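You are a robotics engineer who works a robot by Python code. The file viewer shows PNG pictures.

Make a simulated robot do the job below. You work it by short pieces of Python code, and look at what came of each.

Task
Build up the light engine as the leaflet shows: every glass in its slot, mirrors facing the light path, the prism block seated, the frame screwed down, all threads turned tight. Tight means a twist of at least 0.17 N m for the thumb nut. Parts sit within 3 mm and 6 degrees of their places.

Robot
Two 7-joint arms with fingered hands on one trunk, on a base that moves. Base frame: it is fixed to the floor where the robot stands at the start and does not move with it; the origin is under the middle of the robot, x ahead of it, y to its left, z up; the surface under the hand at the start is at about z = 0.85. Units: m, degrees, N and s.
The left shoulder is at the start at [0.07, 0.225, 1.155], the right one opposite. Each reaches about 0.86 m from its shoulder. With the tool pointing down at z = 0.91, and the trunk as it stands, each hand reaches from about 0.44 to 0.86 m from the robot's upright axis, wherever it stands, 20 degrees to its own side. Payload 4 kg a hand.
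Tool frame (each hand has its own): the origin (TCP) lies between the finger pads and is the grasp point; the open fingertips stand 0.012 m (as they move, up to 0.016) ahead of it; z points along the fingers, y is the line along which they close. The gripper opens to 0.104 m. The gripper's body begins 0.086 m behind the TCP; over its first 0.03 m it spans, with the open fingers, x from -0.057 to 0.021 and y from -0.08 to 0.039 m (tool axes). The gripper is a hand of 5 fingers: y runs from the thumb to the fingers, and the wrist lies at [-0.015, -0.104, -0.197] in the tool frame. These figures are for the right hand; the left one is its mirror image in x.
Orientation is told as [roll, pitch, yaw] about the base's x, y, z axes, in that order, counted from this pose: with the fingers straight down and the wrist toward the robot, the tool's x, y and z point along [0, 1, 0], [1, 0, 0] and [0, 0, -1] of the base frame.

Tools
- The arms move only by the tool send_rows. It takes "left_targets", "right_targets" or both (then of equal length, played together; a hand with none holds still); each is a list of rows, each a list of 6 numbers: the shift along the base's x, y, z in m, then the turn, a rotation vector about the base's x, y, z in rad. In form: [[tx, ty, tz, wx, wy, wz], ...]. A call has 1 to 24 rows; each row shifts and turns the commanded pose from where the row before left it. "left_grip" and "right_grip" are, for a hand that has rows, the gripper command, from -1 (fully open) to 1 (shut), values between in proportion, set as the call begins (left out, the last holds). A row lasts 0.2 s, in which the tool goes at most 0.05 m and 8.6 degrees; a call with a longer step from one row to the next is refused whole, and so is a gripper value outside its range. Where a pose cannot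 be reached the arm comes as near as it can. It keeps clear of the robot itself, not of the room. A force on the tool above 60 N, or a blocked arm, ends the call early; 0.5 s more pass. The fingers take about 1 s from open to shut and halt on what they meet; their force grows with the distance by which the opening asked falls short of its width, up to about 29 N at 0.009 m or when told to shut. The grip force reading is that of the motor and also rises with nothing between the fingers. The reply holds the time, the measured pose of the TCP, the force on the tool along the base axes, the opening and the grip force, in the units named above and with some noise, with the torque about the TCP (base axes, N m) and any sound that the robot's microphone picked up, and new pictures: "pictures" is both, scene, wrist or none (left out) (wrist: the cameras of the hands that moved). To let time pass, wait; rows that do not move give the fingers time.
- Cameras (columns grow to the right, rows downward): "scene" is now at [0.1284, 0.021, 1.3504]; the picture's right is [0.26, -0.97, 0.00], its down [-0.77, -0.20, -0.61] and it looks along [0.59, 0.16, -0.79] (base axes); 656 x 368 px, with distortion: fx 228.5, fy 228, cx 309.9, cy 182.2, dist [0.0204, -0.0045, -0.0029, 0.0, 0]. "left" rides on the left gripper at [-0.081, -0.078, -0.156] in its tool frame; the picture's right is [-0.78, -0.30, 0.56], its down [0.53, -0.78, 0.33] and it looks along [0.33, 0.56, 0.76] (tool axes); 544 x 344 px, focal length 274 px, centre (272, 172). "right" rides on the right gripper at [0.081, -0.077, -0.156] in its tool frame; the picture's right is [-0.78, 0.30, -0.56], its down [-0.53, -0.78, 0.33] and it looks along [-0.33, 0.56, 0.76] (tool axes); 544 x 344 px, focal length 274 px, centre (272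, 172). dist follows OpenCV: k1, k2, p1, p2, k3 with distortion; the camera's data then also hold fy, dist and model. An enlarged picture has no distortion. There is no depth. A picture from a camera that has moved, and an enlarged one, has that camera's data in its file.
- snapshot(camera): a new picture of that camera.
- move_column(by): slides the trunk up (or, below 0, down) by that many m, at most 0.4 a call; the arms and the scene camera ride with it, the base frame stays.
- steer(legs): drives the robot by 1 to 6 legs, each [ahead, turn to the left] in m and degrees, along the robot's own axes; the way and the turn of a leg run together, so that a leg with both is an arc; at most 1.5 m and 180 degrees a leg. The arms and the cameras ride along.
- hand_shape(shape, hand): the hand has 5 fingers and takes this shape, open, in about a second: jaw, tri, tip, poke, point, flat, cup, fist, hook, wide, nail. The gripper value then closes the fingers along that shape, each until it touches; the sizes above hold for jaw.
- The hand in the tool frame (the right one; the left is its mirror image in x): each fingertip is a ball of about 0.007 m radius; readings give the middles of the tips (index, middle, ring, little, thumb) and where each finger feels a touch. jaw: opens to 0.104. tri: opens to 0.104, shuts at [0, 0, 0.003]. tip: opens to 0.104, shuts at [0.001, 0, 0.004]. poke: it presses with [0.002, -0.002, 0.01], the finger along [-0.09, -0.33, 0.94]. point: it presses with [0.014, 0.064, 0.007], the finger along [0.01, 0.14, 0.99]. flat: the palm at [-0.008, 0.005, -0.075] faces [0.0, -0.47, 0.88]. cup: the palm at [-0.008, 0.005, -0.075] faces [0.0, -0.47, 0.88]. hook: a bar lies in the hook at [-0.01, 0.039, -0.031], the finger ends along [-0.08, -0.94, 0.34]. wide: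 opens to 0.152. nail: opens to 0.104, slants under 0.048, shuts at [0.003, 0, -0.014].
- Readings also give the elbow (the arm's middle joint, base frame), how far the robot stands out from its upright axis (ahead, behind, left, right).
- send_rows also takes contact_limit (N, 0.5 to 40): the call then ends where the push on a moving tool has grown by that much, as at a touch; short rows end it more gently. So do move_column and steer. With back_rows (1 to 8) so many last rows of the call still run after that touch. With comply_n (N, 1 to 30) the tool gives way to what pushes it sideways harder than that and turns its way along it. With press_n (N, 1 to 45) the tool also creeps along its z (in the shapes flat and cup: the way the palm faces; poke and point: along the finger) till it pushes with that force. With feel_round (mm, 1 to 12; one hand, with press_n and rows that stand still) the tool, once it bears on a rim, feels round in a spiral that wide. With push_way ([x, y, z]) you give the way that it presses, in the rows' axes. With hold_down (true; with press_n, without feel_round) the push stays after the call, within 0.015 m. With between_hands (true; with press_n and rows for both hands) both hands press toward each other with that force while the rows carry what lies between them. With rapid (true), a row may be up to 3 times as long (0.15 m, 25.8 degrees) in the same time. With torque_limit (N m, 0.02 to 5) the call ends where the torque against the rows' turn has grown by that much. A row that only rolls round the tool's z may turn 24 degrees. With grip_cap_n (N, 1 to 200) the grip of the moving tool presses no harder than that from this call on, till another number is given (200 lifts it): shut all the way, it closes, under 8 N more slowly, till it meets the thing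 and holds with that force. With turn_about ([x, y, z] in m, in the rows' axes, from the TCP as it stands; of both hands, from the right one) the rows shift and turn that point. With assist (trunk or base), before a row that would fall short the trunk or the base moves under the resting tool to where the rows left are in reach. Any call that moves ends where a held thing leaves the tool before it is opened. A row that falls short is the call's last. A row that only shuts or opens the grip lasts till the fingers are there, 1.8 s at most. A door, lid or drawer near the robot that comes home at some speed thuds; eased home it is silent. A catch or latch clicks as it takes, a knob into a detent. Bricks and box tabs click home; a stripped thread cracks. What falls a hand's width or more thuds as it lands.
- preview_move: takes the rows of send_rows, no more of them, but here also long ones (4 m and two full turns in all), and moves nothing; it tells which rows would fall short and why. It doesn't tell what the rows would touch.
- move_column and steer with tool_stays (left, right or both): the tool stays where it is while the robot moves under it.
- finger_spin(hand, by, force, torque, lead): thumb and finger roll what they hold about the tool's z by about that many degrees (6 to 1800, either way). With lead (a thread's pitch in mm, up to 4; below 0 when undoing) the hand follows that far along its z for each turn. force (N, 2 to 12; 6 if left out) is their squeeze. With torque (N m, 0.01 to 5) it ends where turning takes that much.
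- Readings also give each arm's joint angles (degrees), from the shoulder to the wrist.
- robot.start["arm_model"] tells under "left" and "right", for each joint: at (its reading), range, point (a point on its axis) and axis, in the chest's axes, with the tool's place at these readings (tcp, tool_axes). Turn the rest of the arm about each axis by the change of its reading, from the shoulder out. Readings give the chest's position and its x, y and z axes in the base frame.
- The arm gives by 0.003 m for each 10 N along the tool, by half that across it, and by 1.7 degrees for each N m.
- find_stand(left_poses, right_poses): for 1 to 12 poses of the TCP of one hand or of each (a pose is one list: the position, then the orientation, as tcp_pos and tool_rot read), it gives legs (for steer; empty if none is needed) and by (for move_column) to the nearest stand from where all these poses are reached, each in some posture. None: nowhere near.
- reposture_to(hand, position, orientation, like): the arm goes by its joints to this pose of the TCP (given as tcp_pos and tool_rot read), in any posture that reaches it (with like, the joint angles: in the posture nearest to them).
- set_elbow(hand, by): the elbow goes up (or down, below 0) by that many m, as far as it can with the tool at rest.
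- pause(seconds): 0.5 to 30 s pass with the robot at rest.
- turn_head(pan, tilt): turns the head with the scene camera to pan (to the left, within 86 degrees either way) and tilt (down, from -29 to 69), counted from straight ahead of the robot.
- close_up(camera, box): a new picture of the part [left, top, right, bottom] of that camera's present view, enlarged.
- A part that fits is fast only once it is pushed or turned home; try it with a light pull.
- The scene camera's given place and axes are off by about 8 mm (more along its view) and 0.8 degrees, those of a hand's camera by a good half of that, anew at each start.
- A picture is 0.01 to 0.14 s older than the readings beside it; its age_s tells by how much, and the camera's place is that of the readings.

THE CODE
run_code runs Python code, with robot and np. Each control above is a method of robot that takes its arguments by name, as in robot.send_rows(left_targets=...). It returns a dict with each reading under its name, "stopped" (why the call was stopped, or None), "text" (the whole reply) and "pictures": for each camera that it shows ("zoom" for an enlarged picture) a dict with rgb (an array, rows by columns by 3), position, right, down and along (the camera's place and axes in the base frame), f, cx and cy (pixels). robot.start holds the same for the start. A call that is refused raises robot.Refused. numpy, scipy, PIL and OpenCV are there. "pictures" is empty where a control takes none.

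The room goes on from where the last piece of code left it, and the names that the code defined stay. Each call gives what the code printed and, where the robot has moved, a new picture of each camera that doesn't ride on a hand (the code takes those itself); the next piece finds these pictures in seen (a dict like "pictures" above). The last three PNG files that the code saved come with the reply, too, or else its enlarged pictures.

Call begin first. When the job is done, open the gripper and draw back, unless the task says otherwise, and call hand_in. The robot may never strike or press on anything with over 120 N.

Request:
begin()

```text
The code runs in /workdir/runs/start0.
time: 0.0
left_tcp_pos: [0.4051, 0.4845, 1.1362]
left_tool_rot: [0.0, 0.0, 0.0]
left_ft_force: [-0.2, -0.2, -0.1]
left_wrist_torque: [-0.03, -0.01, -0.01]
left_grip_width: 0.1035
left_finger_force: 0.0
left_shape: jaw
left_fingertips: [[-0.0059, 0.0584, 0.003], [0.0111, 0.059, 0.0043], [0.0279, 0.0599, 0.0], [0.0429, 0.0573, -0.0192], [0.0005, -0.059, 0.0018]]
left_joint angles: [11.7, 78.5, 34.7, 110.0, 83.1, -101.8, 13.4]
left_elbow: [0.0962, 0.5515, 1.1037]
right_tcp_pos: [0.5846, -0.0211, 1.1389]
right_tool_rot: [0.0, 0.0, 0.0]
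right_ft_force: [-0.5, 0.2, -0.5]
right_wrist_torque: [0.0, -0.01, 0.01]
right_grip_width: 0.1035
right_finger_force: 0.1
right_shape: jaw
right_fingertips: [[0.0059, 0.0577, 0.0032], [-0.0111, 0.0595, 0.0038], [-0.028, 0.0589, 0.0001], [-0.0433, 0.0572, -0.019], [-0.0006, -0.0591, 0.0022]]
right_joint angles: [100.5, 17.9, -71.8, 88.6, -115.6, 98.1, -115.1]
right_elbow: [0.3824, -0.3086, 1.2184]
trunk travel left (down, up): [-0.65, 0.29]
robot x, y, heading: [-0.0021, -0.0008, 0.2]
stands out: [0.661, 0.27, 0.615, 0.38]
chest position: [0.0006, 0.0008, 1.1548]
chest axes: [[1.0, 0.0, -0.0002], [0.0, 1.0, -0.0002], [0.0002, 0.0002, 1.0]]
head pan, tilt: [14.9, 52.6]
at 0 s; pictures: scene
```

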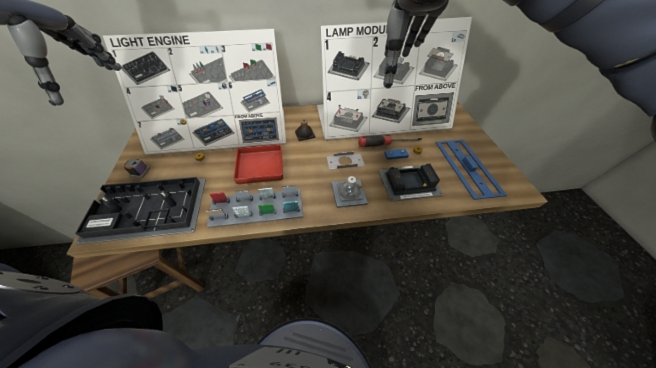

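```python
import os
from PIL import Image
print(robot.start.keys())
print(robot.start['arm_model'])
def sv(p,name):
    Image.fromarray(p['rgb']).save(name)
r=robot.close_up(camera='scene',box=[100,20,290,160]); sv(r['pictures']['zoom'],'a.png')
print({k:v for k,v in r['pictures']['zoom'].items() if k!='rgb'}, r['pictures']['zoom']['rgb'].shape)
r=robot.close_up(camera='scene',box=[70,140,320,250]); sv(r['pictures']['zoom'],'b.png')
r=robot.close_up(camera='scene',box=[310,110,520,220]); sv(r['pictures']['zoom'],'c.png')
```

```text
dict_keys(['stopped', 'text', 'time', 'left_tcp_pos', 'left_tool_rot', 'left_ft_force', 'left_wrist_torque', 'left_grip_width', 'left_finger_force', 'left_shape', 'left_fingertips', 'left_joint angles', 'left_elbow', 'right_tcp_pos', 'right_tool_rot', 'right_ft_force', 'right_wrist_torque', 'right_grip_width', 'right_finger_force', 'right_shape', 'right_fingertips', 'right_joint angles', 'right_elbow', 'trunk travel left (down, up)', 'robot x, y, heading', 'stands out', 'chest position', 'chest axes', 'head pan, tilt', 'pictures', 'arm_model'])
{'left': {'at': [11.65, 78.46, 34.67, 109.96, 83.07, -101.78, 13.44], 'range': [[-66.0, 170.0], [-23.0, 147.0], [-147.0, 147.0], [2.0, 144.0], [-164.0, 164.0], [-115.0, 115.0], [-172.0, 172.0]], 'point': [[0.0698, 0.1548, 0.0001], [0.0698, 0.2248, 0.0001], [0.0738, 0.3218, -0.0193], [0.097, 0.5504, -0.0502], [0.1657, 0.547, 0.024], [0.3001, 0.499, 0.1791], [0.3332, 0.499, 0.1352]], 'axis': [[0.0, -1.0, -0.0002], [0.9794, 0.0, 0.2022], [-0.0405, -0.9798, 0.1958], [0.72, -0.1644, -0.6743], [-0.6374, 0.2277, -0.7361], [-0.1857, -0.9726, -0.14], [-0.602, 0.0, 0.7985]], 'slides': [False, False, False, False, False, False, False], 'tcp': [0.4046, 0.484, -0.0181], 'tool_axes': [[0.0001, 1.0, 0.0], [1.0, -0.0001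, 0.0002], [0.0002, 0.0, -1.0]]}, 'right': {'at': [100.53, 17.86, -71.76, 88.62, -115.6, 98.06, -115.13], 'range': [[-66.0, 170.0], [-23.0, 147.0], [-147.0, 147.0], [2.0, 144.0], [-164.0, 164.0], [-115.0, 115.0], [-172.0, 172.0]], 'point': [[0.0698, -0.1552, 0.0], [0.0698, -0.2252, 0.0], [0.1624, -0.2556, 0.0173], [0.3832, -0.3083, 0.0647], [0.4267, -0.226, 0.1042], [0.4798, -0.0371, 0.1812], [0.5129, -0.037, 0.1373]], 'axis': [[0.0, -1.0, -0.0002], [0.1829, 0.0002, -0.9831], [0.9358, -0.3067, 0.174], [-0.268, -0.2981, 0.9161], [0.2515, 0.8963, 0.3652], [-0.7229, 0.4249, -0.5449], [0.6019, 0.0001, -0.7986]], 'slides': [False, False, False, False, False, False, False], 'tcp': [0.5842, -0.022, -0.016], 'tool_axes': [[0.0001, 1.0, 0.0002], [1.0, -0.0001, 0.0001], [0.0001, 0.0002, -1.0]]}}
{'position': array([0.1284, 0.021 , 1.3504]), 'right': array([ 2.566e-01, -9.665e-01,  1.000e-04]), 'down': array([-0.7675, -0.2038, -0.6077]), 'along': array([ 0.5874,  0.1558, -0.7941]), 'f': 614.2, 'cx': 632.4, 'cy': 430.3, 'age_s': 0.098} (373, 656, 3)
at 0 s; pictures: a.png, b.png, c.png
```

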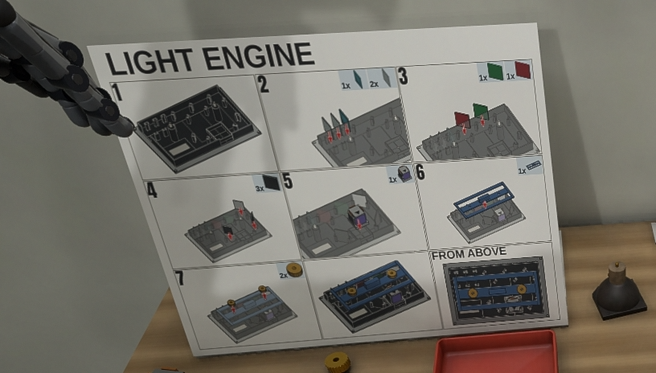

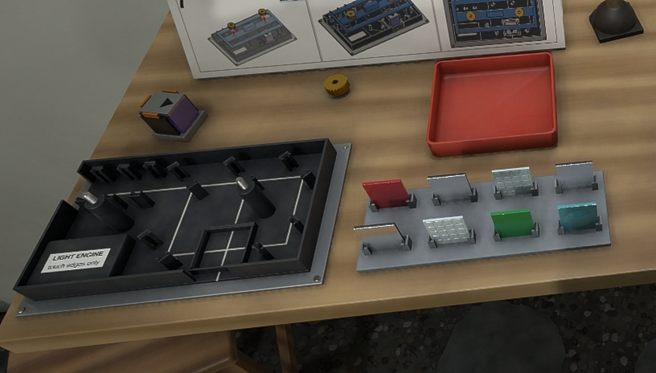

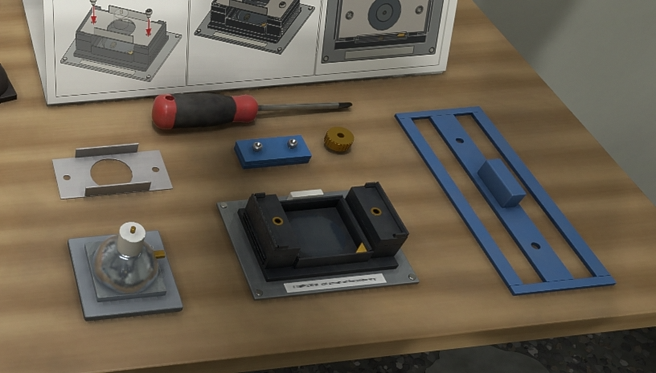

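```python
def zoom(cam,box,name=None):
    r=robot.close_up(camera=cam,box=[int(b) for b in box]); p=r['pictures']['zoom']
    if name: sv(p,name)
    return p
def grid(ims,name,cols=2):
    h=max(i.shape[0] for i in ims); w=max(i.shape[1] for i in ims)
    rows=(len(ims)+cols-1)//cols
    G=np.zeros((h*rows,w*cols,3),np.uint8)
    for k,i in enumerate(ims):
        G[(k//cols)*h:(k//cols)*h+i.shape[0],(k%cols)*w:(k%cols)*w+i.shape[1]]=i
    Image.fromarray(G).save(name)
ims=[zoom('scene',b)['rgb'] for b in [[105,40,200,95],[190,35,285,90],[120,80,215,135],[195,75,290,130],[130,105,225,160],[195,100,290,155]]]
grid(ims,'a.png')
```

```text
at 0 s; pictures: a.png
```

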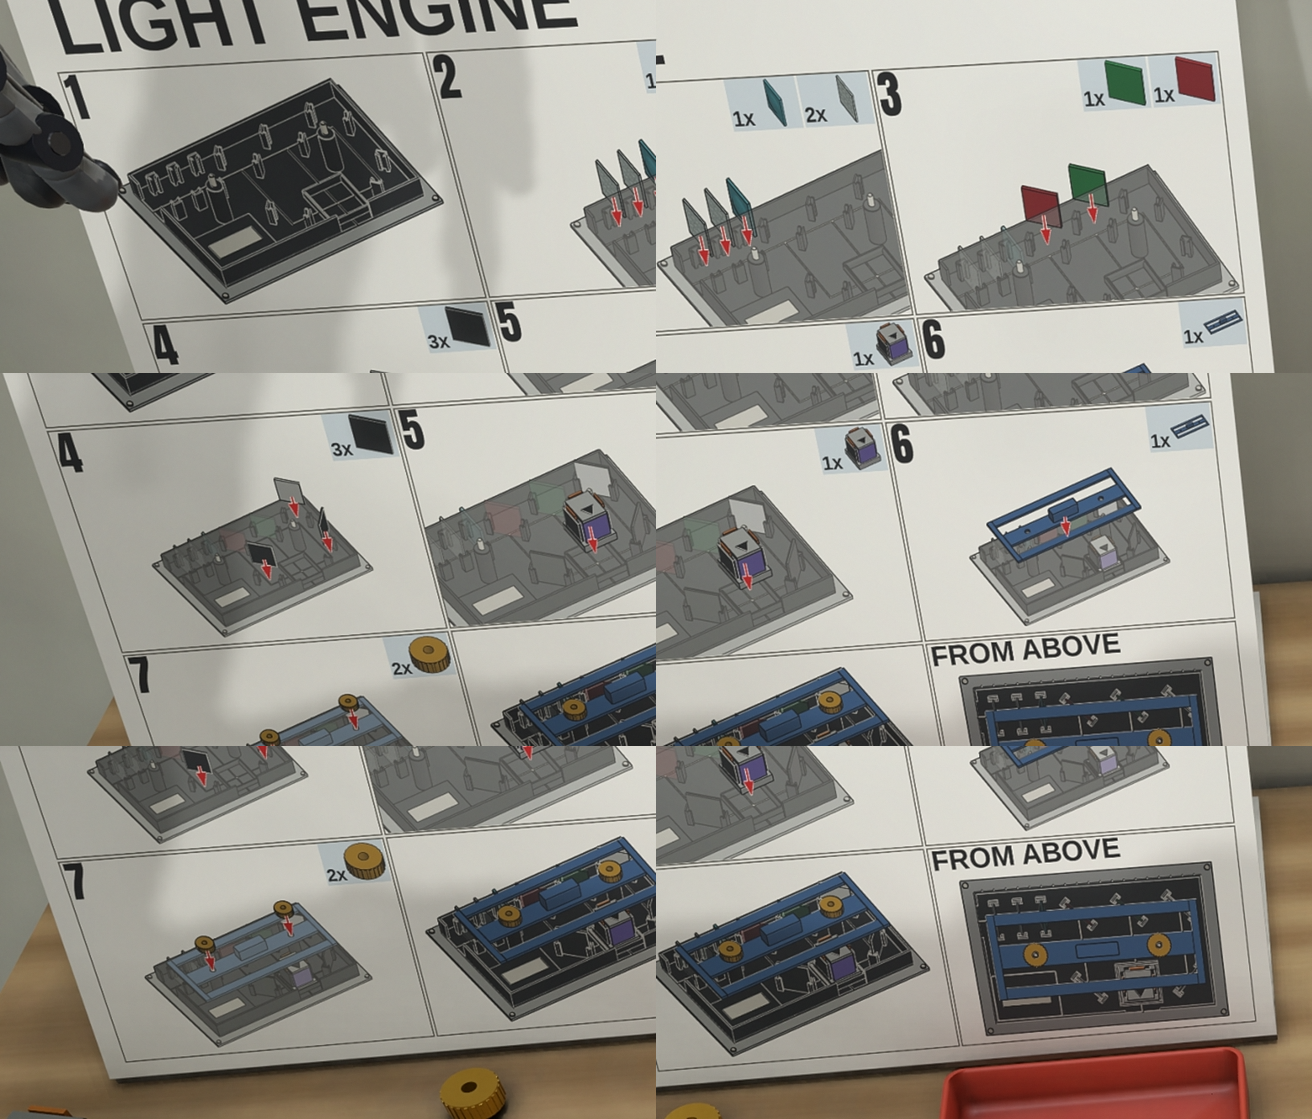

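```python
ims=[zoom('scene',b)['rgb'] for b in [[70,170,170,245],[130,165,220,235],[200,180,265,228],[250,178,310,225],[112,148,165,185],[170,140,230,175]]]
grid(ims,'a.png')
ims=[zoom('scene',b)['rgb'] for b in [[170,45,230,90],[220,40,280,85],[135,85,185,120],[180,85,230,120],[232,112,285,145],[190,115,240,148]]]
grid(ims,'b.png')
```

```text
at 0 s; pictures: a.png, b.png
```

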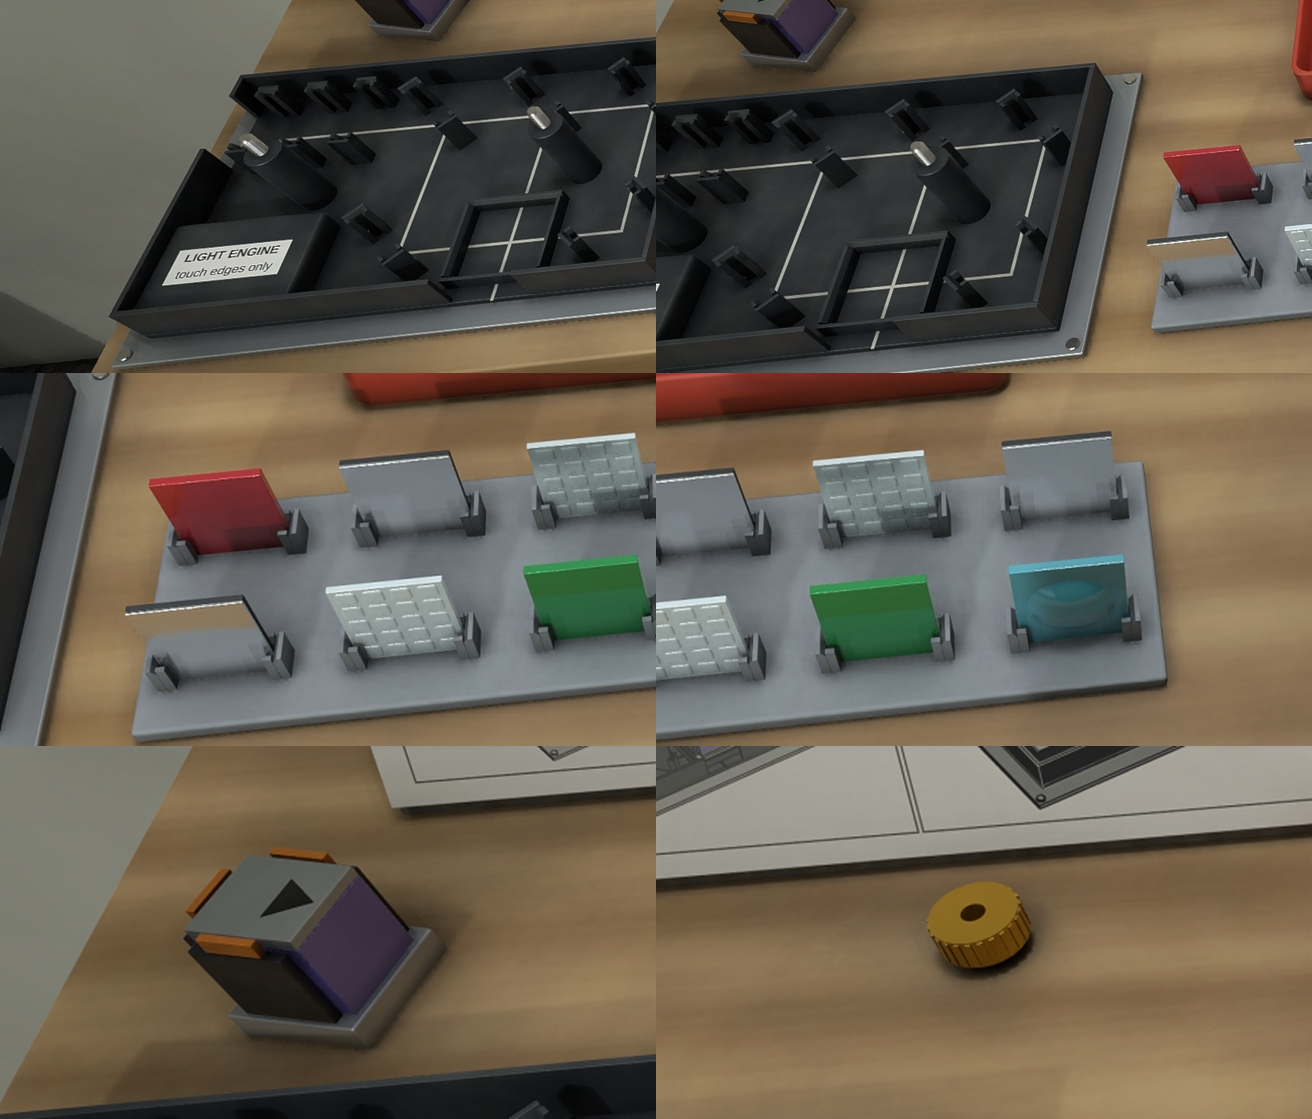

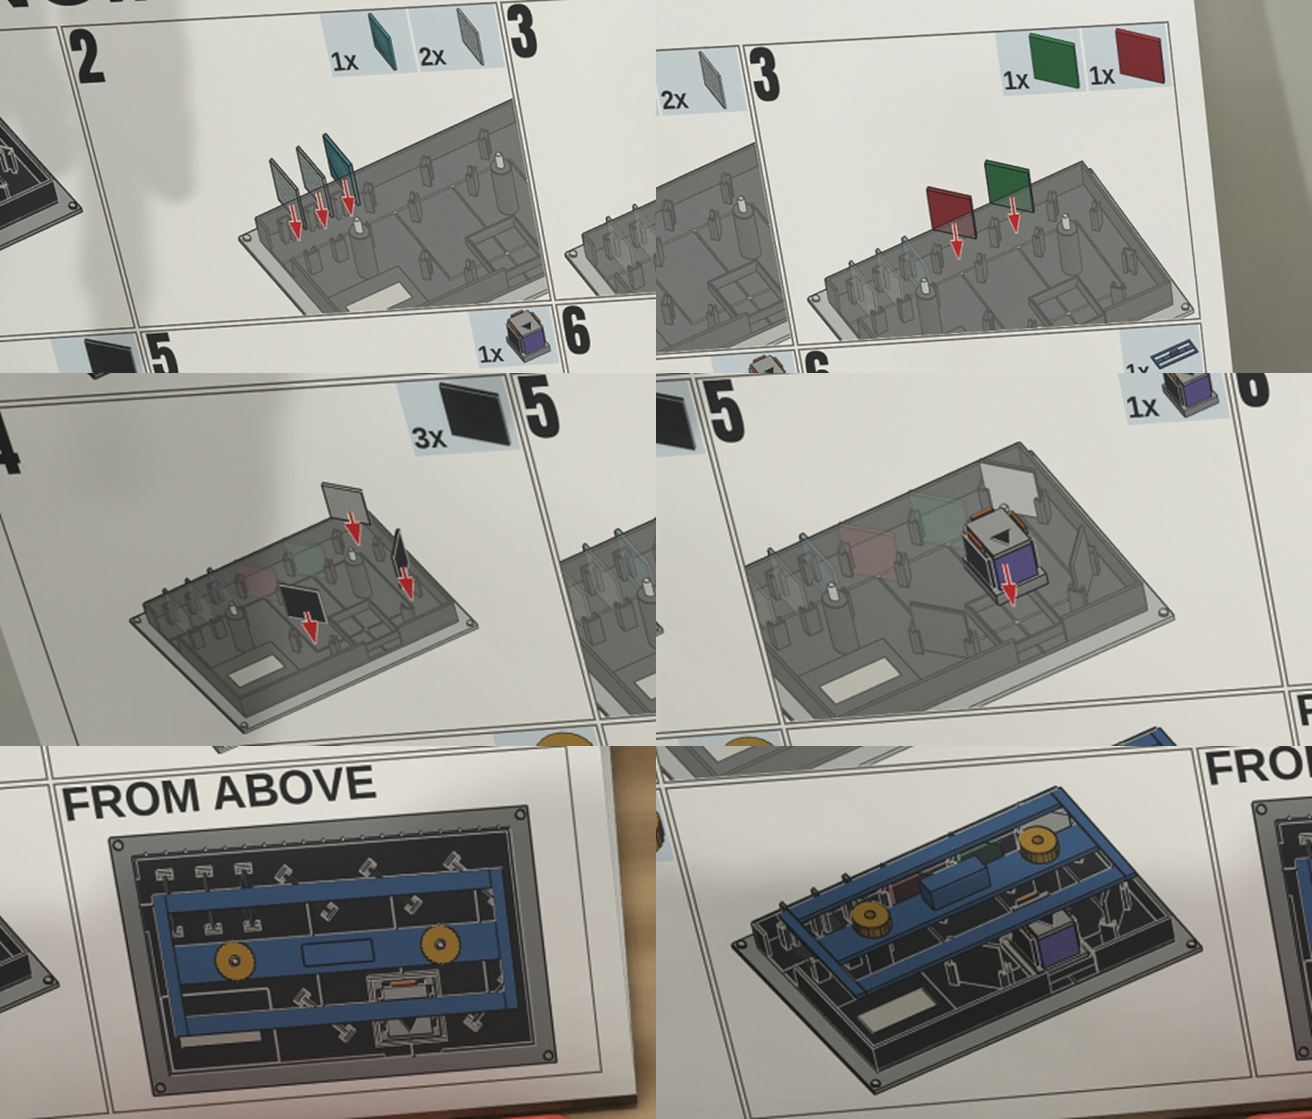

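```python
import cv2
from scipy.spatial.transform import Rotation as Rot
np.set_printoptions(precision=4,suppress=True,linewidth=160)
def ray(p,u,v):
    if 'dist' in p and p['dist'] is not None:
        K=np.array([[p['f'],0,p['cx']],[0,p.get('fy',p['f']),p['cy']],[0,0,1]])
        x,y=cv2.undistortPoints(np.array([[[u,v]]],float),K,np.array(p['dist'],float))[0,0]
    else:
        x=(u-p['cx'])/p['f']; y=(v-p['cy'])/p.get('fy',p['f'])
    d=x*np.array(p['right'])+y*np.array(p['down'])+np.array(p['along'])
    return np.array(p['position'],float),d/np.linalg.norm(d)
def onz(p,u,v,z):
    o,d=ray(p,u,v); return o+d*(z-o[2])/d[2]
def proj(p,X):
    X=np.atleast_2d(np.array(X,float))-np.array(p['position'])
    x=X@np.array(p['right']);y=X@np.array(p['down']);z=X@np.array(p['along'])
    x=x/z;y=y/z
    if 'dist' in p and p['dist'] is not None:
        k1,k2,p1,p2,k3=p['dist']; r2=x*x+y*y; s=1+k1*r2+k2*r2**2+k3*r2**3
        x,y=x*s+2*p1*x*y+p2*(r2+2*x*x), y*s+p1*(r2+2*y*y)+2*p2*x*y
    return np.stack([p['cx']+p['f']*x,p['cy']+p.get('fy',p['f'])*y],1)
def tri(obs):
    A=np.zeros((3,3));b=np.zeros(3);rs=[]
    for p,u,v in obs:
        o,d=ray(p,u,v);M=np.eye(3)-np.outer(d,d);A+=M;b+=M@o;rs.append((o,M))
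    X=np.linalg.solve(A,b)
    return X,np.array([np.linalg.norm(M@(X-o)) for o,M in rs])
S0=robot.start['pictures']['scene']
print({k:v for k,v in S0.items() if k!='rgb'})
for n,(u,v,z) in dict(tFL=(68,253,.85),tFR=(547,202,.85),tBR=(465,102,.85),hFL=(76,240,.853),hFR=(194,231,.853),hBR=(206,178,.853),rFL=(207,226,.855),rFR=(304,216,.855),rBR=(299,186,.855),prism=(137,171,.86),nut1=(200,156,.858),nut2=(418,150,.858),frame=(470,168,.855),fr1=(436,142,.853),fr2=(464,139,.853),fr3=(506,195,.853),fr4=(473,199,.853),leafBL=(141,154,.85),leafBR=(286,142,.85),tray=(259,163,.85)).items():
    print(n,onz(S0,u,v,z))
```

```text
{'position': array([0.1284, 0.021 , 1.3504]), 'right': array([ 0.2566, -0.9665,  0.0001]), 'down': array([-0.7675, -0.2038, -0.6077]), 'along': array([ 0.5874,  0.1558, -0.7941]), 'f': 228.5, 'cx': 309.9, 'cy': 182.2, 'fy': 228.0, 'dist': array([ 0.0204, -0.0045, -0.0029,  0.    ,  0.    ]), 'model': 'radial', 'age_s': 0.098}
tFL [0.1706 0.5815 0.85  ]
tFR [ 0.5897 -0.4803  0.85  ]
tBR [ 1.0069 -0.3406  0.85  ]
hFL [0.1991 0.5871 0.853 ]
hFR [0.2864 0.3441 0.853 ]
hBR [0.4362 0.4001 0.853 ]
rFL [0.305  0.3203 0.855 ]
rFR [0.39   0.1053 0.855 ]
rBR [0.4748 0.1433 0.855 ]
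prism [0.4047 0.5906 0.86  ]
nut1 [0.5031 0.4565 0.858 ]
nut2 [ 0.6946 -0.1668  0.858 ]
frame [ 0.6594 -0.308   0.855 ]
fr1 [ 0.7511 -0.2235  0.853 ]
fr2 [ 0.7871 -0.309   0.853 ]
fr3 [ 0.5849 -0.3843  0.853 ]
fr4 [ 0.5502 -0.301   0.853 ]
leafBL [0.4703 0.6371 0.85  ]
leafBR [0.6349 0.234  0.85  ]
tray [0.5289 0.2822 0.85  ]
at 0 s; pictures: none, as the robot has not moved
```

```python
from scipy.optimize import least_squares
AM=robot.start['arm_model']
R0=np.array([[0,1,0],[1,0,0],[0,0,-1.]]).T
def Rof(rpy): return Rot.from_euler('xyz',rpy,degrees=True).as_matrix()@R0
def rpyof(R): return Rot.from_matrix(R@R0.T).as_euler('xyz',degrees=True)
def rod(a,t):
    K=np.array([[0,-a[2],a[1]],[a[2],0,-a[0]],[-a[1],a[0],0]]);return np.eye(3)+np.sin(t)*K+(1-np.cos(t))*K@K
_M={h:dict(at=np.array(AM[h]['at']),ax=np.array(AM[h]['axis'])/np.linalg.norm(AM[h]['axis'],axis=1)[:,None],pt=np.array(AM[h]['point']),tcp=np.array(AM[h]['tcp']),R=np.array(AM[h]['tool_axes']).T,rg=np.array(AM[h]['range'])) for h in ('left','right')}
def fk(h,q,jac=False):
    m=_M[h];R=np.eye(3);t=np.zeros(3);axs=[];pts=[]
    for i in range(7):
        axs.append(R@m['ax'][i]);pts.append(R@m['pt'][i]+t)
        Ri=rod(m['ax'][i],np.radians(q[i]-m['at'][i]));ti=m['pt'][i]-Ri@m['pt'][i]
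        t=R@ti+t;R=R@Ri
    p=R@m['tcp']+t;Rt=R@m['R']
    if jac:
        J=np.array([np.r_[np.cross(a,p-c),a] for a,c in zip(axs,pts)]).T
        return p,Rt,J,pts
    return p,Rt
def ik(h,p,R,q0,it=80,margin=3):
    m=_M[h];q=np.array(q0,float);lo=m['rg'][:,0]+margin;hi=m['rg'][:,1]-margin;mid=(lo+hi)/2
    for k in range(it):
        pp,RR,J,pts=fk(h,q,True)
        e=np.r_[p-pp,0.3*Rot.from_matrix(R@RR.T).as_rotvec()];J[3:]*=0.3
        Jp=J.T@np.linalg.inv(J@J.T+1e-4*np.eye(6))
        g=-((q-mid)/(hi-lo)*2)**5*0.1*(k<it-15)
        dq=Jp@e+(np.eye(7)-Jp@J)@g
        dq*=min(1,0.3/np.abs(dq).max())
        q=np.clip(q+np.degrees(dq),lo,hi)
    pp,RR,J,pts=fk(h,q,True)
    err=np.linalg.norm(np.r_[p-pp,0.3*Rot.from_matrix(R@RR.T).as_rotvec()])
    return q,err,min((q-m['rg'][:,0]).min(),(m['rg'][:,1]-q).min()),pts[3]
qL=np.array(AM['left']['at']); qR=np.array(AM['right']['at'])
for h,q0 in (('left',qL),):
  for zc in (1.155,1.25):
    for (a,l) in [(0.55,-0.15),(0.55,0.0),(0.55,0.15),(0.55,0.35),(0.45,0.35),(0.65,0.15)]:
        out=[]
        for yaw in (-135,-90,-45,0,45,90):
            q,e,mg,el=ik(h,np.array([a,l,0.89-zc]),Rof([0,0,yaw]),q0)
            out.append('%4d:%s%3.0f e%.2f'%(yaw,'ok' if e<1e-3 else 'XX',mg,el[2]+zc))
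        print(h,zc,a,l,' | '.join(out))
```

```text
left 1.155 0.55 -0.15 -135:XX  3 e1.12 |  -90:XX  3 e1.27 |  -45:XX  3 e1.27 |    0:XX  3 e1.27 |   45:XX  3 e1.27 |   90:XX  3 e1.27
left 1.155 0.55 0.0 -135:ok 21 e1.08 |  -90:ok 41 e1.03 |  -45:XX  3 e1.27 |    0:XX  3 e1.27 |   45:XX  3 e1.27 |   90:XX  3 e1.27
left 1.155 0.55 0.15 -135:ok 17 e1.09 |  -90:ok 36 e1.03 |  -45:ok 39 e1.01 |    0:ok 30 e1.03 |   45:XX  3 e1.27 |   90:XX  3 e1.27
left 1.155 0.55 0.35 -135:ok  7 e1.11 |  -90:ok 25 e1.06 |  -45:ok 46 e1.03 |    0:ok 36 e1.03 |   45:ok 19 e1.05 |   90:XX  3 e1.27
left 1.155 0.45 0.35 -135:ok 13 e1.11 |  -90:ok 30 e1.06 |  -45:ok 31 e1.03 |    0:ok 16 e1.04 |   45:ok 14 e1.07 |   90:ok  6 e1.16
left 1.155 0.65 0.15 -135:XX  3 e1.13 |  -90:XX  3 e1.27 |  -45:XX  3 e1.27 |    0:XX  3 e1.27 |   45:XX  3 e1.27 |   90:XX  3 e1.27
left 1.25 0.55 -0.15 -135:XX  3 e1.17 |  -90:ok 20 e1.10 |  -45:ok 24 e1.07 |    0:XX  3 e1.37 |   45:XX  3 e1.37 |   90:XX  3 e1.37
left 1.25 0.55 0.0 -135:ok 25 e1.13 |  -90:ok 41 e1.07 |  -45:ok 45 e1.05 |    0:ok 29 e1.05 |   45:XX  3 e1.37 |   90:XX  3 e1.37
left 1.25 0.55 0.15 -135:ok 21 e1.13 |  -90:ok 40 e1.08 |  -45:ok 45 e1.05 |    0:ok 36 e1.04 |   45:ok  8 e1.05 |   90:XX  3 e1.36
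left 1.25 0.55 0.35 -135:ok 11 e1.15 |  -90:ok 29 e1.11 |  -45:ok 49 e1.07 |    0:ok 42 e1.05 |   45:ok 25 e1.06 |   90:ok  4 e1.11
left 1.25 0.45 0.35 -135:ok 18 e1.15 |  -90:ok 34 e1.10 |  -45:ok 37 e1.06 |    0:ok 23 e1.03 |   45:ok 19 e1.05 |   90:ok  5 e1.15
left 1.25 0.65 0.15 -135:XX 13 e1.15 |  -90:ok 35 e1.12 |  -45:ok 51 e1.07 |    0:ok 45 e1.06 |   45:XX  3 e1.36 |   90:XX  3 e1.36
at 0 s; pictures: none, as the robot has not moved
```

```python
import time
def ik(h,p,R,q0,margin=2,w=0.004):
    m=_M[h];lo=m['rg'][:,0]+margin;hi=m['rg'][:,1]-margin;mid=(lo+hi)/2;hw=(hi-lo)/2
    def f(q):
        pp,RR=fk(h,q); u=(q-mid)/hw
        return np.r_[pp-p,0.3*Rot.from_matrix(RR@R.T).as_rotvec(),w*u**3]
    def jf(q):
        pp,RR,J,pts=fk(h,q,True);J=J.copy();J[3:]*=0.3;u=(q-mid)/hw
        return np.vstack([J*np.pi/180,np.diag(w*3*u**2/hw)])
    s=least_squares(f,np.clip(q0,lo+1e-3,hi-1e-3),jf,bounds=(lo,hi),max_nfev=60)
    q=s.x;pp,RR,J,pts=fk(h,q,True)
    return q,np.linalg.norm(s.fun[:6]),min((q-m['rg'][:,0]).min(),(m['rg'][:,1]-q).min()),pts[3]
t0=time.time()
for h,q0 in (('left',qL),):
  for zc in (1.155,1.25):
    for (a,l) in [(0.55,-0.15),(0.55,0.0),(0.55,0.15),(0.55,0.35),(0.45,0.35),(0.65,0.15),(0.65,0.35)]:
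        out=[]
        for yaw in (-135,-90,-45,0,45,90):
            q,e,mg,el=ik(h,np.array([a,l,0.89-zc]),Rof([0,0,yaw]),q0)
            out.append('%4d:%s%3.0f e%.2f'%(yaw,'ok' if e<1e-3 else 'XX',mg,el[2]+zc))
        print(h,zc,a,l,' | '.join(out))
print(time.time()-t0)
print(fk('right',qR))
print(ik('left',np.array([.55,.15,.89-1.155]),Rof([0,0,0]),qL))
print(ik('right',np.array([.55,-.15,.89-1.155]),Rof([0,0,0]),qR))
```

```text
left 1.155 0.55 -0.15 -135:XX  2 e1.12 |  -90:ok 24 e1.07 |  -45:ok 27 e1.08 |    0:ok 17 e1.11 |   45:XX  2 e1.11 |   90:XX  2 e1.12
left 1.155 0.55 0.0 -135:ok 24 e1.10 |  -90:ok 47 e1.06 |  -45:ok 45 e1.06 |    0:ok 34 e1.12 |   45:ok 21 e1.19 |   90:ok 10 e1.18
left 1.155 0.55 0.15 -135:ok 20 e1.11 |  -90:ok 42 e1.06 |  -45:ok 39 e1.06 |    0:ok 31 e1.10 |   45:ok 22 e1.18 |   90:ok 17 e1.21
left 1.155 0.55 0.35 -135:ok 10 e1.13 |  -90:ok 30 e1.09 |  -45:ok 51 e1.07 |    0:ok 36 e1.09 |   45:ok 28 e1.12 |   90:ok 15 e1.18
left 1.155 0.45 0.35 -135:ok 17 e1.13 |  -90:ok 37 e1.09 |  -45:ok 31 e1.11 |    0:ok 16 e1.12 |   45:ok 14 e1.12 |   90:ok 10 e1.18
left 1.155 0.65 0.15 -135:XX  6 e1.12 |  -90:ok 34 e1.08 |  -45:ok 55 e1.06 |    0:ok 45 e1.08 |   45:ok 26 e1.14 |   90:ok 13 e1.16
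left 1.155 0.65 0.35 -135:XX  3 e1.13 |  -90:XX 12 e1.11 |  -45:ok 49 e1.06 |    0:ok 55 e1.08 |   45:ok 34 e1.11 |   90:ok 18 e1.15
left 1.25 0.55 -0.15 -135:XX  2 e1.17 |  -90:ok 21 e1.12 |  -45:ok 26 e1.10 |    0:ok 16 e1.12 |   45:XX  2 e1.14 |   90:XX  2 e1.15
left 1.25 0.55 0.0 -135:ok 27 e1.14 |  -90:ok 44 e1.10 |  -45:ok 48 e1.08 |    0:ok 35 e1.11 |   45:ok 19 e1.18 |   90:ok 10 e1.19
left 1.25 0.55 0.15 -135:ok 24 e1.15 |  -90:ok 46 e1.11 |  -45:ok 45 e1.09 |    0:ok 37 e1.11 |   45:ok 21 e1.17 |   90:ok 16 e1.22
left 1.25 0.55 0.35 -135:ok 14 e1.17 |  -90:ok 34 e1.13 |  -45:ok 58 e1.11 |    0:ok 42 e1.14 |   45:ok 30 e1.12 |   90:ok 18 e1.20
left 1.25 0.45 0.35 -135:ok 23 e1.18 |  -90:ok 42 e1.14 |  -45:ok 37 e1.14 |    0:ok 23 e1.15 |   45:ok 20 e1.06 |   90:ok 13 e1.20
left 1.25 0.65 0.15 -135:XX  6 e1.17 |  -90:ok 36 e1.13 |  -45:ok 55 e1.10 |    0:ok 50 e1.10 |   45:ok 29 e1.15 |   90:ok 11 e1.14
left 1.25 0.65 0.35 -135:XX  5 e1.18 |  -90:XX  6 e1.17 |  -45:ok 53 e1.10 |    0:ok 62 e1.12 |   45:ok 39 e1.14 |   90:ok 18 e1.04
3.130195379257202
(array([ 0.5842, -0.022 , -0.016 ]), array([[ 0.0001,  1.    ,  0.0001],
       [ 1.    , -0.0001,  0.0002],
       [ 0.0002,  0.0001, -1.    ]]))
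(array([ 75.6883,  45.062 , -85.0463, 113.1126,  43.7007, -76.1029,  72.3719]), np.float64(2.3270551856795974e-05), np.float64(30.887412989278275), array([ 0.3098,  0.4443, -0.0592]))
(array([  87.4702,   44.6592,  -99.4142,  113.0712, -132.8855,   69.852 , -101.1381]), np.float64(4.33247719033462e-05), np.float64(30.928803640666345), array([ 0.318 , -0.4431, -0.0142]))
at 0 s; pictures: none, as the robot has not moved
```

```python
r1=robot.turn_head(pan=80,tilt=45); r2=robot.turn_head(pan=-70,tilt=45); r3=robot.turn_head(pan=30,tilt=55)
grid([r1['pictures']['scene']['rgb'],r2['pictures']['scene']['rgb']],'a.png')
print(r3['text'])
S1=r3['pictures']['scene']
print(onz(S0,0,245,0),onz(S0,70,243,0))
```

```text
time: 6.7
left_tcp_pos: [0.405, 0.4845, 1.1362]
left_tool_rot: [0.0, 0.0, 0.0]
left_ft_force: [-0.2, 0.1, 0.9]
left_wrist_torque: [0.0, -0.02, 0.0]
left_grip_width: 0.1035
left_finger_force: 0.0
left_shape: jaw
left_fingertips: [[-0.0059, 0.0584, 0.003], [0.0111, 0.059, 0.0043], [0.0279, 0.0599, 0.0], [0.0429, 0.0573, -0.0192], [0.0005, -0.059, 0.0018]]
left_joint angles: [11.7, 78.5, 34.7, 110.0, 83.1, -101.8, 13.4]
left_elbow: [0.0962, 0.5515, 1.1037]
right_tcp_pos: [0.5846, -0.0211, 1.1389]
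right_tool_rot: [0.0, 0.0, 0.0]
right_ft_force: [0.1, 0.1, -0.6]
right_wrist_torque: [-0.01, 0.01, -0.01]
right_grip_width: 0.1035
right_finger_force: 0.0
right_shape: jaw
right_fingertips: [[0.0059, 0.0577, 0.0032], [-0.0111, 0.0595, 0.0038], [-0.028, 0.0589, 0.0001], [-0.0433, 0.0572, -0.019], [-0.0006, -0.0591, 0.0022]]
right_joint angles: [100.5, 17.9, -71.8, 88.6, -115.6, 98.1, -115.1]
right_elbow: [0.3824, -0.3086, 1.2184]
trunk travel left (down, up): [-0.65, 0.29]
robot x, y, heading: [-0.0021, -0.0008, 0.2]
stands out: [0.661, 0.27, 0.615, 0.38]
chest position: [0.0006, 0.0008, 1.1548]
chest axes: [[1.0, 0.0, -0.0001], [0.0, 1.0, -0.0002], [0.0001, 0.0002, 1.0]]
head pan, tilt: [30.1, 55.0]
[0.178  1.9649 0.    ] [0.2955 1.576  0.    ]
at 7 s; pictures: scene, a.png
```

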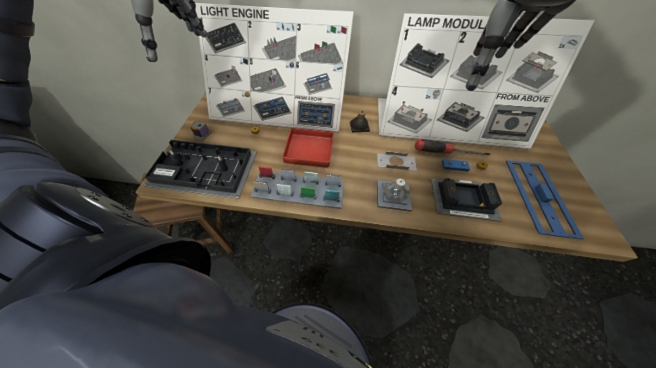

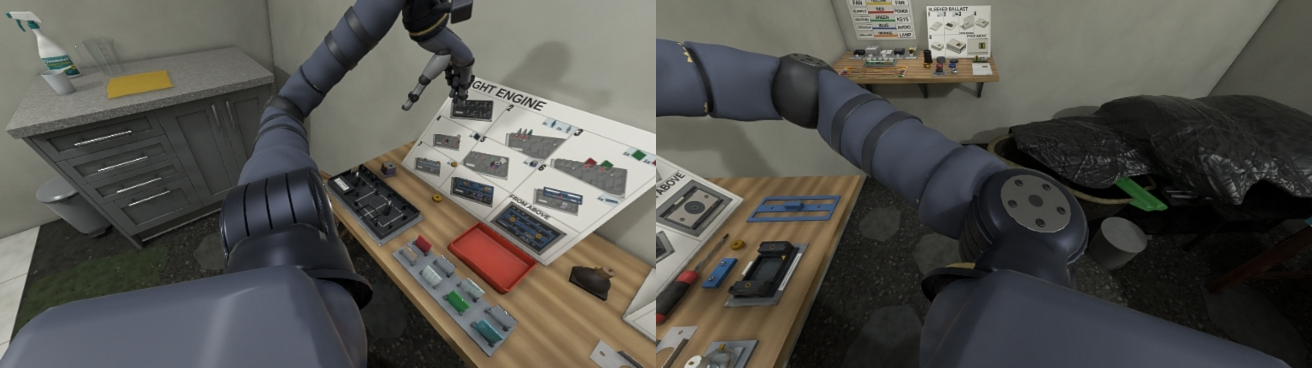

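```python
r=robot.steer(legs=[[0,21.3],[-0.05,0]]); print(r['text'])
for sh in ('tri','nail','tip'):
    r=robot.hand_shape(shape=sh,hand='left'); print(sh,r['left_fingertips'],r['left_grip_width'])
r=robot.turn_head(pan=20,tilt=50)
s=robot.snapshot(camera='left'); print(s.keys()); sv(s['pictures']['left'],'a.png')
print({k:v for k,v in s['pictures']['left'].items() if k!='rgb'})
```

```text
time: 9.3
left_tcp_pos: [0.1581, 0.581, 1.1363]
left_tool_rot: [0.0, 0.1, 21.0]
left_ft_force: [0.4, 0.0, 0.2]
left_wrist_torque: [0.0, 0.02, 0.01]
left_grip_width: 0.1035
left_finger_force: 0.0
left_shape: jaw
left_fingertips: [[-0.0059, 0.0584, 0.003], [0.0111, 0.059, 0.0043], [0.0279, 0.0599, 0.0], [0.0429, 0.0573, -0.0192], [0.0005, -0.059, 0.0018]]
left_joint angles: [11.7, 78.4, 34.6, 110.0, 83.1, -101.8, 13.4]
left_elbow: [-0.1544, 0.5313, 1.1057]
right_tcp_pos: [0.5077, 0.1724, 1.1376]
right_tool_rot: [0.1, 0.1, 21.1]
right_ft_force: [0.4, 0.1, -0.1]
right_wrist_torque: [-0.02, 0.01, -0.02]
right_grip_width: 0.1038
right_finger_force: 0.0
right_shape: jaw
right_fingertips: [[0.0059, 0.0577, 0.0032], [-0.0111, 0.0595, 0.0038], [-0.028, 0.0589, 0.0001], [-0.0433, 0.0572, -0.019], [-0.0006, -0.0591, 0.0022]]
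right_joint angles: [100.6, 17.9, -71.8, 88.7, -115.6, 98.1, -115.1]
right_elbow: [0.4227, -0.1665, 1.2187]
trunk travel left (down, up): [-0.65, 0.29]
robot x, y, heading: [-0.0453, -0.0179, 20.9]
stands out: [0.662, 0.27, 0.615, 0.38]
chest position: [-0.0459, -0.0176, 1.1549]
chest axes: [[0.9328, 0.3603, -0.0018], [-0.3603, 0.9328, -0.0002], [0.0016, 0.0008, 1.0]]
head pan, tilt: [30.1, 55.0]
tri [[-0.0086, 0.0577, 0.0024], [0.0092, 0.0592, 0.0047], [0.025, -0.0062, -0.0534], [0.0374, -0.0093, -0.0556], [-0.0001, -0.0606, 0.0019]] 0.1023
nail [[0.0003, 0.0565, 0.0026], [0.0092, -0.0031, -0.0449], [0.0244, -0.0072, -0.0551], [0.0349, -0.0084, -0.0614], [0.0005, -0.0584, 0.002]] 0.1019
tip [[0.0003, 0.0565, 0.0026], [0.0094, -0.0043, -0.0472], [0.0244, -0.0072, -0.0551], [0.0349, -0.0084, -0.0614], [0.0002, -0.06, 0.0007]] 0.1017
dict_keys(['stopped', 'text', 'taken', 'pictures'])
{'position': array([0.1141, 0.476 , 1.2925]), 'right': array([ 0.0029, -0.8302, -0.5575]), 'down': array([-0.9172,  0.2199, -0.3322]), 'along': array([ 0.3984,  0.5122, -0.7609]), 'f': 274.5, 'cx': 272.0, 'cy': 172.0, 'age_s': 0.095}
at 13 s; pictures: scene, a.png
```

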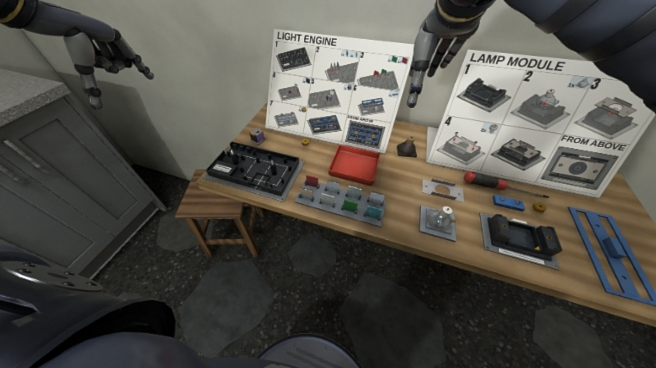

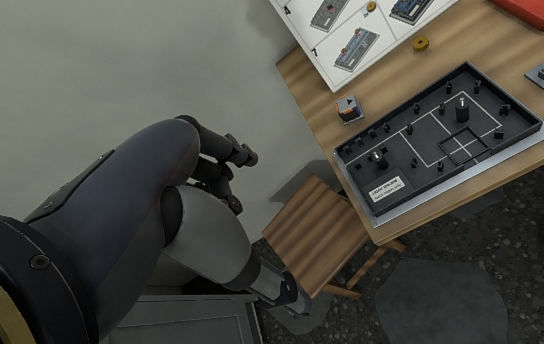

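```python
ST={'r':r}
TH=21.5
def Rz(d): return Rot.from_euler('z',d,degrees=True).as_matrix()
def T2B(a,l,z): return Rz(TH)@np.array([a,l,z])
def B2T(p): return np.array(p)@Rz(TH)
def upd(r):
    if 'left_tcp_pos' in r: ST['r']=r
    return r
def pose(h):
    r=ST['r']; return np.array(r[h+'_tcp_pos']),Rof(r[h+'_tool_rot'])
def brief(h,r=None):
    r=r or ST['r']
    rp=np.array(r[h+'_tool_rot'])
    RT=rpyof(Rz(-TH)@Rof(rp))
    snd=[l for l in r['text'].split('\n') if any(k in l.lower() for k in ('sound','touch','heard','short','microph','stop','felt','sank','roll'))]
    print(h,'T',B2T(r[h+'_tcp_pos']),'rpyT',RT.round(1),'F',B2T(r[h+'_ft_force']).round(1),'w',r[h+'_grip_width'],'gf',r[h+'_finger_force'],'q',r[h+'_joint angles'],'| stop:',r['stopped'],snd)
def mkrows(p0,R0_,p1,R1,step=0.03,astep=7):
    dp=p1-p0; rv=Rot.from_matrix(R1@R0_.T).as_rotvec()
    n=max(1,int(np.ceil(max(np.linalg.norm(dp)/step,np.degrees(np.linalg.norm(rv))/astep))))
    return [list(map(float,np.r_[dp/n,rv/n]))]*n
def send(h,rows,grip=None,**kw):
    a={h+'_targets':[list(map(float,x)) for x in rows]}
    if grip is not None: a[h+'_grip']=float(grip)
    return upd(robot.send_rows(**a,**kw))
def goto(h,p,R=None,step=0.03,astep=7,grip=None,**kw):
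    p0,Rc=pose(h)
    if R is None: R=Rc
    rows=mkrows(p0,Rc,np.array(p,float),R,step,astep)
    for i in range(0,len(rows),24):
        r=send(h,rows[i:i+24],grip,**kw)
        if r['stopped']: print('STOPPED',r['stopped']);break
    return r
def RT(yaw,roll=0,pitch=0): return Rz(TH)@Rof([roll,pitch,yaw])
def gt(h,a,l,z,yaw=None,roll=0,pitch=0,**kw):
    return goto(h,T2B(a,l,z),None if yaw is None else RT(yaw,roll,pitch),**kw)
def prev(h,wps):
    p0,Rc=pose(h);rows=[]
    for (a,l,z,yaw) in wps:
        p1=T2B(a,l,z);R1=RT(yaw)
        rows.append(list(map(float,np.r_[p1-p0,Rot.from_matrix(R1@Rc.T).as_rotvec()])));p0,Rc=p1,R1
    return robot.preview_move(**{h+'_targets':rows})['text']
def snap(cam,name=None):
    p=robot.snapshot(camera=cam)['pictures'][cam]
    if name: sv(p,name)
    return p
brief('left');brief('right')
print(prev('right',[(0.40,-0.42,1.12,20)]))
print(prev('left',[(0.45,0.38,1.0,0),(0.45,0.12,0.95,-90),(0.43,0.0,0.89,-90),(0.43,0.15,0.95,0),(0.43,0.15,0.89,90)]))
```

```text
left T [0.3577 0.4824 1.136 ] rpyT [ 0.   0.  -0.5] F [-0.7 -0.4 -0.4] w 0.1017 gf 0.1 q [11.7, 78.4, 34.6, 110.0, 83.1, -101.8, 13.5] | stop: None []
right T [ 0.5338 -0.0254  1.1385] rpyT [ 0.1  0.  -0.4] F [-0.   0.2 -0.5] w 0.1038 gf 0.1 q [100.6, 17.9, -71.8, 88.7, -115.6, 98.1, -115.1] | stop: None []
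right hand would fall short: row 1 (row 1: joint 7 at its end (1 is at the shoulder); short by 0.022 m and 1.0 degrees; another posture of the arm reaches the last pose; with assist the robot looks for a place from which the rows are in reach)
right fingertips at the last pose, as now bent (base frame): [[0.566, -0.201, 1.117], [0.578, -0.214, 1.116], [0.589, -0.226, 1.12], [0.597, -0.239, 1.139], [0.482, -0.284, 1.118]]
every row is in reach
left fingertips at the last pose, as now bent (base frame): [[0.325, 0.35, 0.887], [0.339, 0.29, 0.937], [0.325, 0.281, 0.945], [0.315, 0.276, 0.951], [0.368, 0.241, 0.888]]
at 13 s; pictures: scene
```

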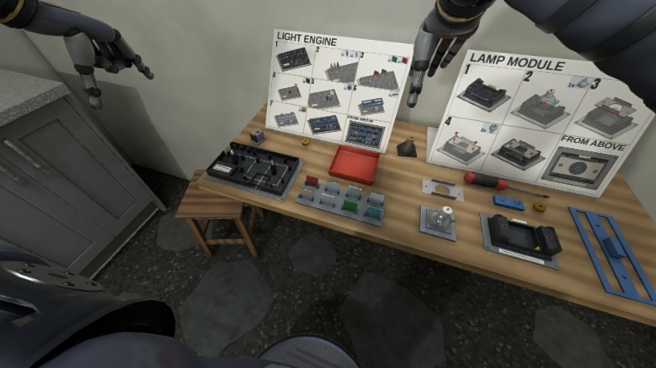

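```python
for wp in [(0.48,-0.35,1.12,0),(0.48,-0.35,1.12,45),(0.48,-0.35,1.12,-20),(0.5,-0.4,1.1,0),(0.45,-0.45,1.1,-30)]:
    print(wp,prev('right',[wp]).split('\n')[0])
```

```text
(0.48, -0.35, 1.12, 0) every row is in reach
(0.48, -0.35, 1.12, 45) right hand would fall short: row 1 (row 1: joint 7 at its end (1 is at the shoulder); short by 0.085 m and 11.0 degrees; another posture of the arm reaches the last pose; with assist the robot looks for a place from which the rows are in reach)
(0.48, -0.35, 1.12, -20) every row is in reach
(0.5, -0.4, 1.1, 0) every row is in reach
(0.45, -0.45, 1.1, -30) every row is in reach
at 13 s; pictures: scene
```

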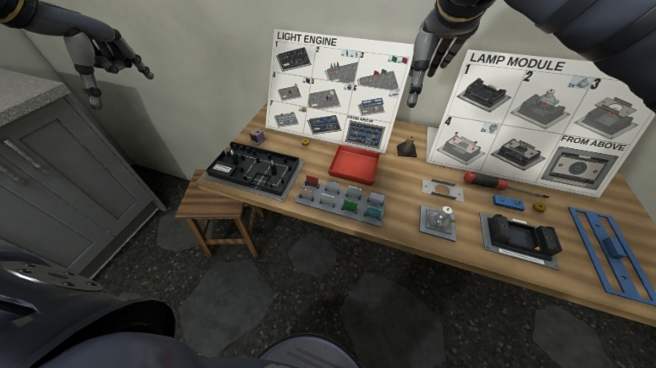

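```python
gt('right',0.45,-0.45,1.12,-30,step=0.04); brief('right')
gt('left',0.46,0.36,1.0,0); brief('left')
r=upd(robot.turn_head(pan=25,tilt=52))
p=snap('left')
z=zoom('left',[136,60,476,275],'b.png')
sv(p,'a.png')
print(z['rgb'].shape,{k:v for k,v in z.items() if k!='rgb'})
```

```text
right T [ 0.4501 -0.4515  1.1186] rpyT [  0.3   0.1 -29.7] F [-0.5 -0.4  0.3] w 0.1038 gf 0.1 q [94.2, 76.5, -65.0, 106.6, -112.1, 96.8, -127.6] | stop: None []
left T [0.4609 0.3611 1.0005] rpyT [0.2 0.  0.1] F [-1.2  0.9  0.8] w 0.1016 gf 0.0 q [-23.1, 113.8, 17.8, 116.9, 79.0, -45.6, 48.0] | stop: None []
(344, 544, 3) {'position': array([0.2548, 0.3989, 1.1567]), 'right': array([ 0.0099, -0.8299, -0.558 ]), 'down': array([-0.9195,  0.2118, -0.3313]), 'along': array([ 0.393 ,  0.5162, -0.7609]), 'f': 439.2, 'cx': 217.6, 'cy': 179.2, 'age_s': 0.072}
at 19 s; pictures: scene, b.png, a.png
```

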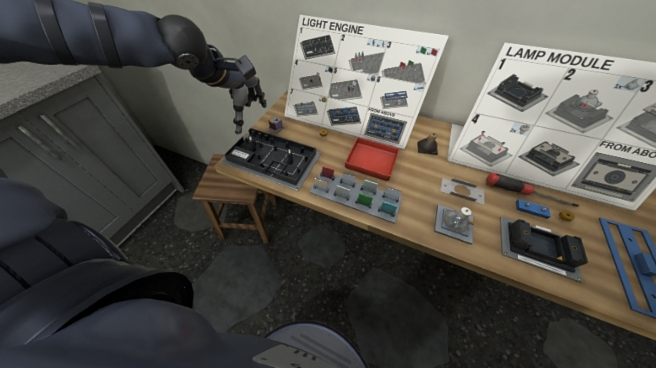

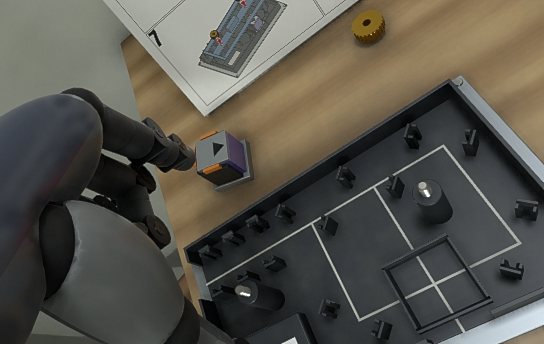

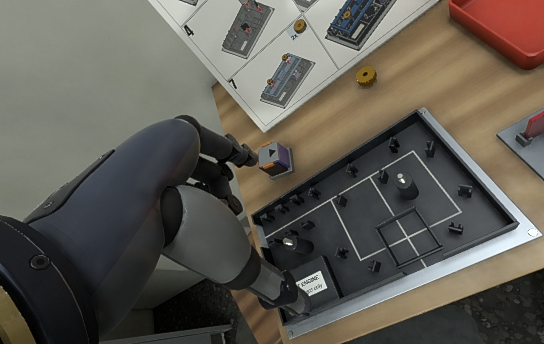

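```python
from PIL import ImageDraw
def mosaic(cam,box=(0,0,544,344),k=4):
    tw,th=544//k,344//k
    l,t,r_,b=box
    nx=int(np.ceil((r_-l)/tw));ny=int(np.ceil((b-t)/th))
    l=int(max(0,min(l,544-nx*tw)));t=int(max(0,min(t,344-ny*th)))
    G=np.zeros((344*ny,544*nx,3),np.uint8);P=None
    for j in range(ny):
        for i in range(nx):
            z=zoom(cam,[l+i*tw,t+j*th,l+(i+1)*tw,t+(j+1)*th])
            G[344*j:344*(j+1),544*i:544*(i+1)]=z['rgb']
            if P is None: P=dict(z)
    P['rgb']=G;P['cam']=cam
    P['tcp']=pose(cam)
    return P
def around(cam,Ts,pad=6,k=4):
    p=snap(cam);uv=proj(p,[T2B(*t) for t in Ts])
    lo=np.clip(uv.min(0)-pad,0,[543,343]);hi=np.clip(uv.max(0)+pad,1,[544,344])
    return mosaic(cam,(lo[0],lo[1],hi[0],hi[1]),k)
CAL={'left':np.zeros(6),'right':np.zeros(6)}
def cal(p,c=None):
    if p.get('cam') not in CAL: return p
    c=CAL[p['cam']] if c is None else c
    Rc=np.array([p['right'],p['down'],p['along']]).T
    q=dict(p);q['position']=np.array(p['position'])+Rc@c[:3]
    R2=Rc@Rot.from_rotvec(c[3:]).as_matrix()
    q['right'],q['down'],q['along']=R2.T; q['cam']=None
    return q
def rect(p,a0,a1,l0,l1,z,res=0.0002):
    # top view: up = +a, left = +l
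    p=cal(p)
    A=np.arange(a1,a0,-res);L=np.arange(l1,l0,-res)
    LL,AA=np.meshgrid(L,A)
    X=np.stack([AA,LL,np.full_like(AA,z)],-1).reshape(-1,3)@Rz(TH).T
    uv=proj(p,X).reshape(len(A),len(L),2).astype(np.float32)-0.5
    return cv2.remap(p['rgb'],uv[...,0],uv[...,1],cv2.INTER_LINEAR)
def gam(im,g=0.6): return (255*(im/255.)**g).astype(np.uint8)
def save(im,name): Image.fromarray(im).save(name)
t0=time.time()
V=[around('left',[(0.39,0.21,.85),(0.39,0.48,.85),(0.56,0.48,.88),(0.56,0.21,.88)])]
print(time.time()-t0,V[0]['rgb'].shape)
save(gam(V[0]['rgb']),'a.png')
save(gam(rect(V[0],0.37,0.58,0.19,0.50,0.856,0.00025)),'b.png')
```

```text
5.208759069442749 (1032, 1632, 3)
at 19 s; pictures: a.png, b.png
```

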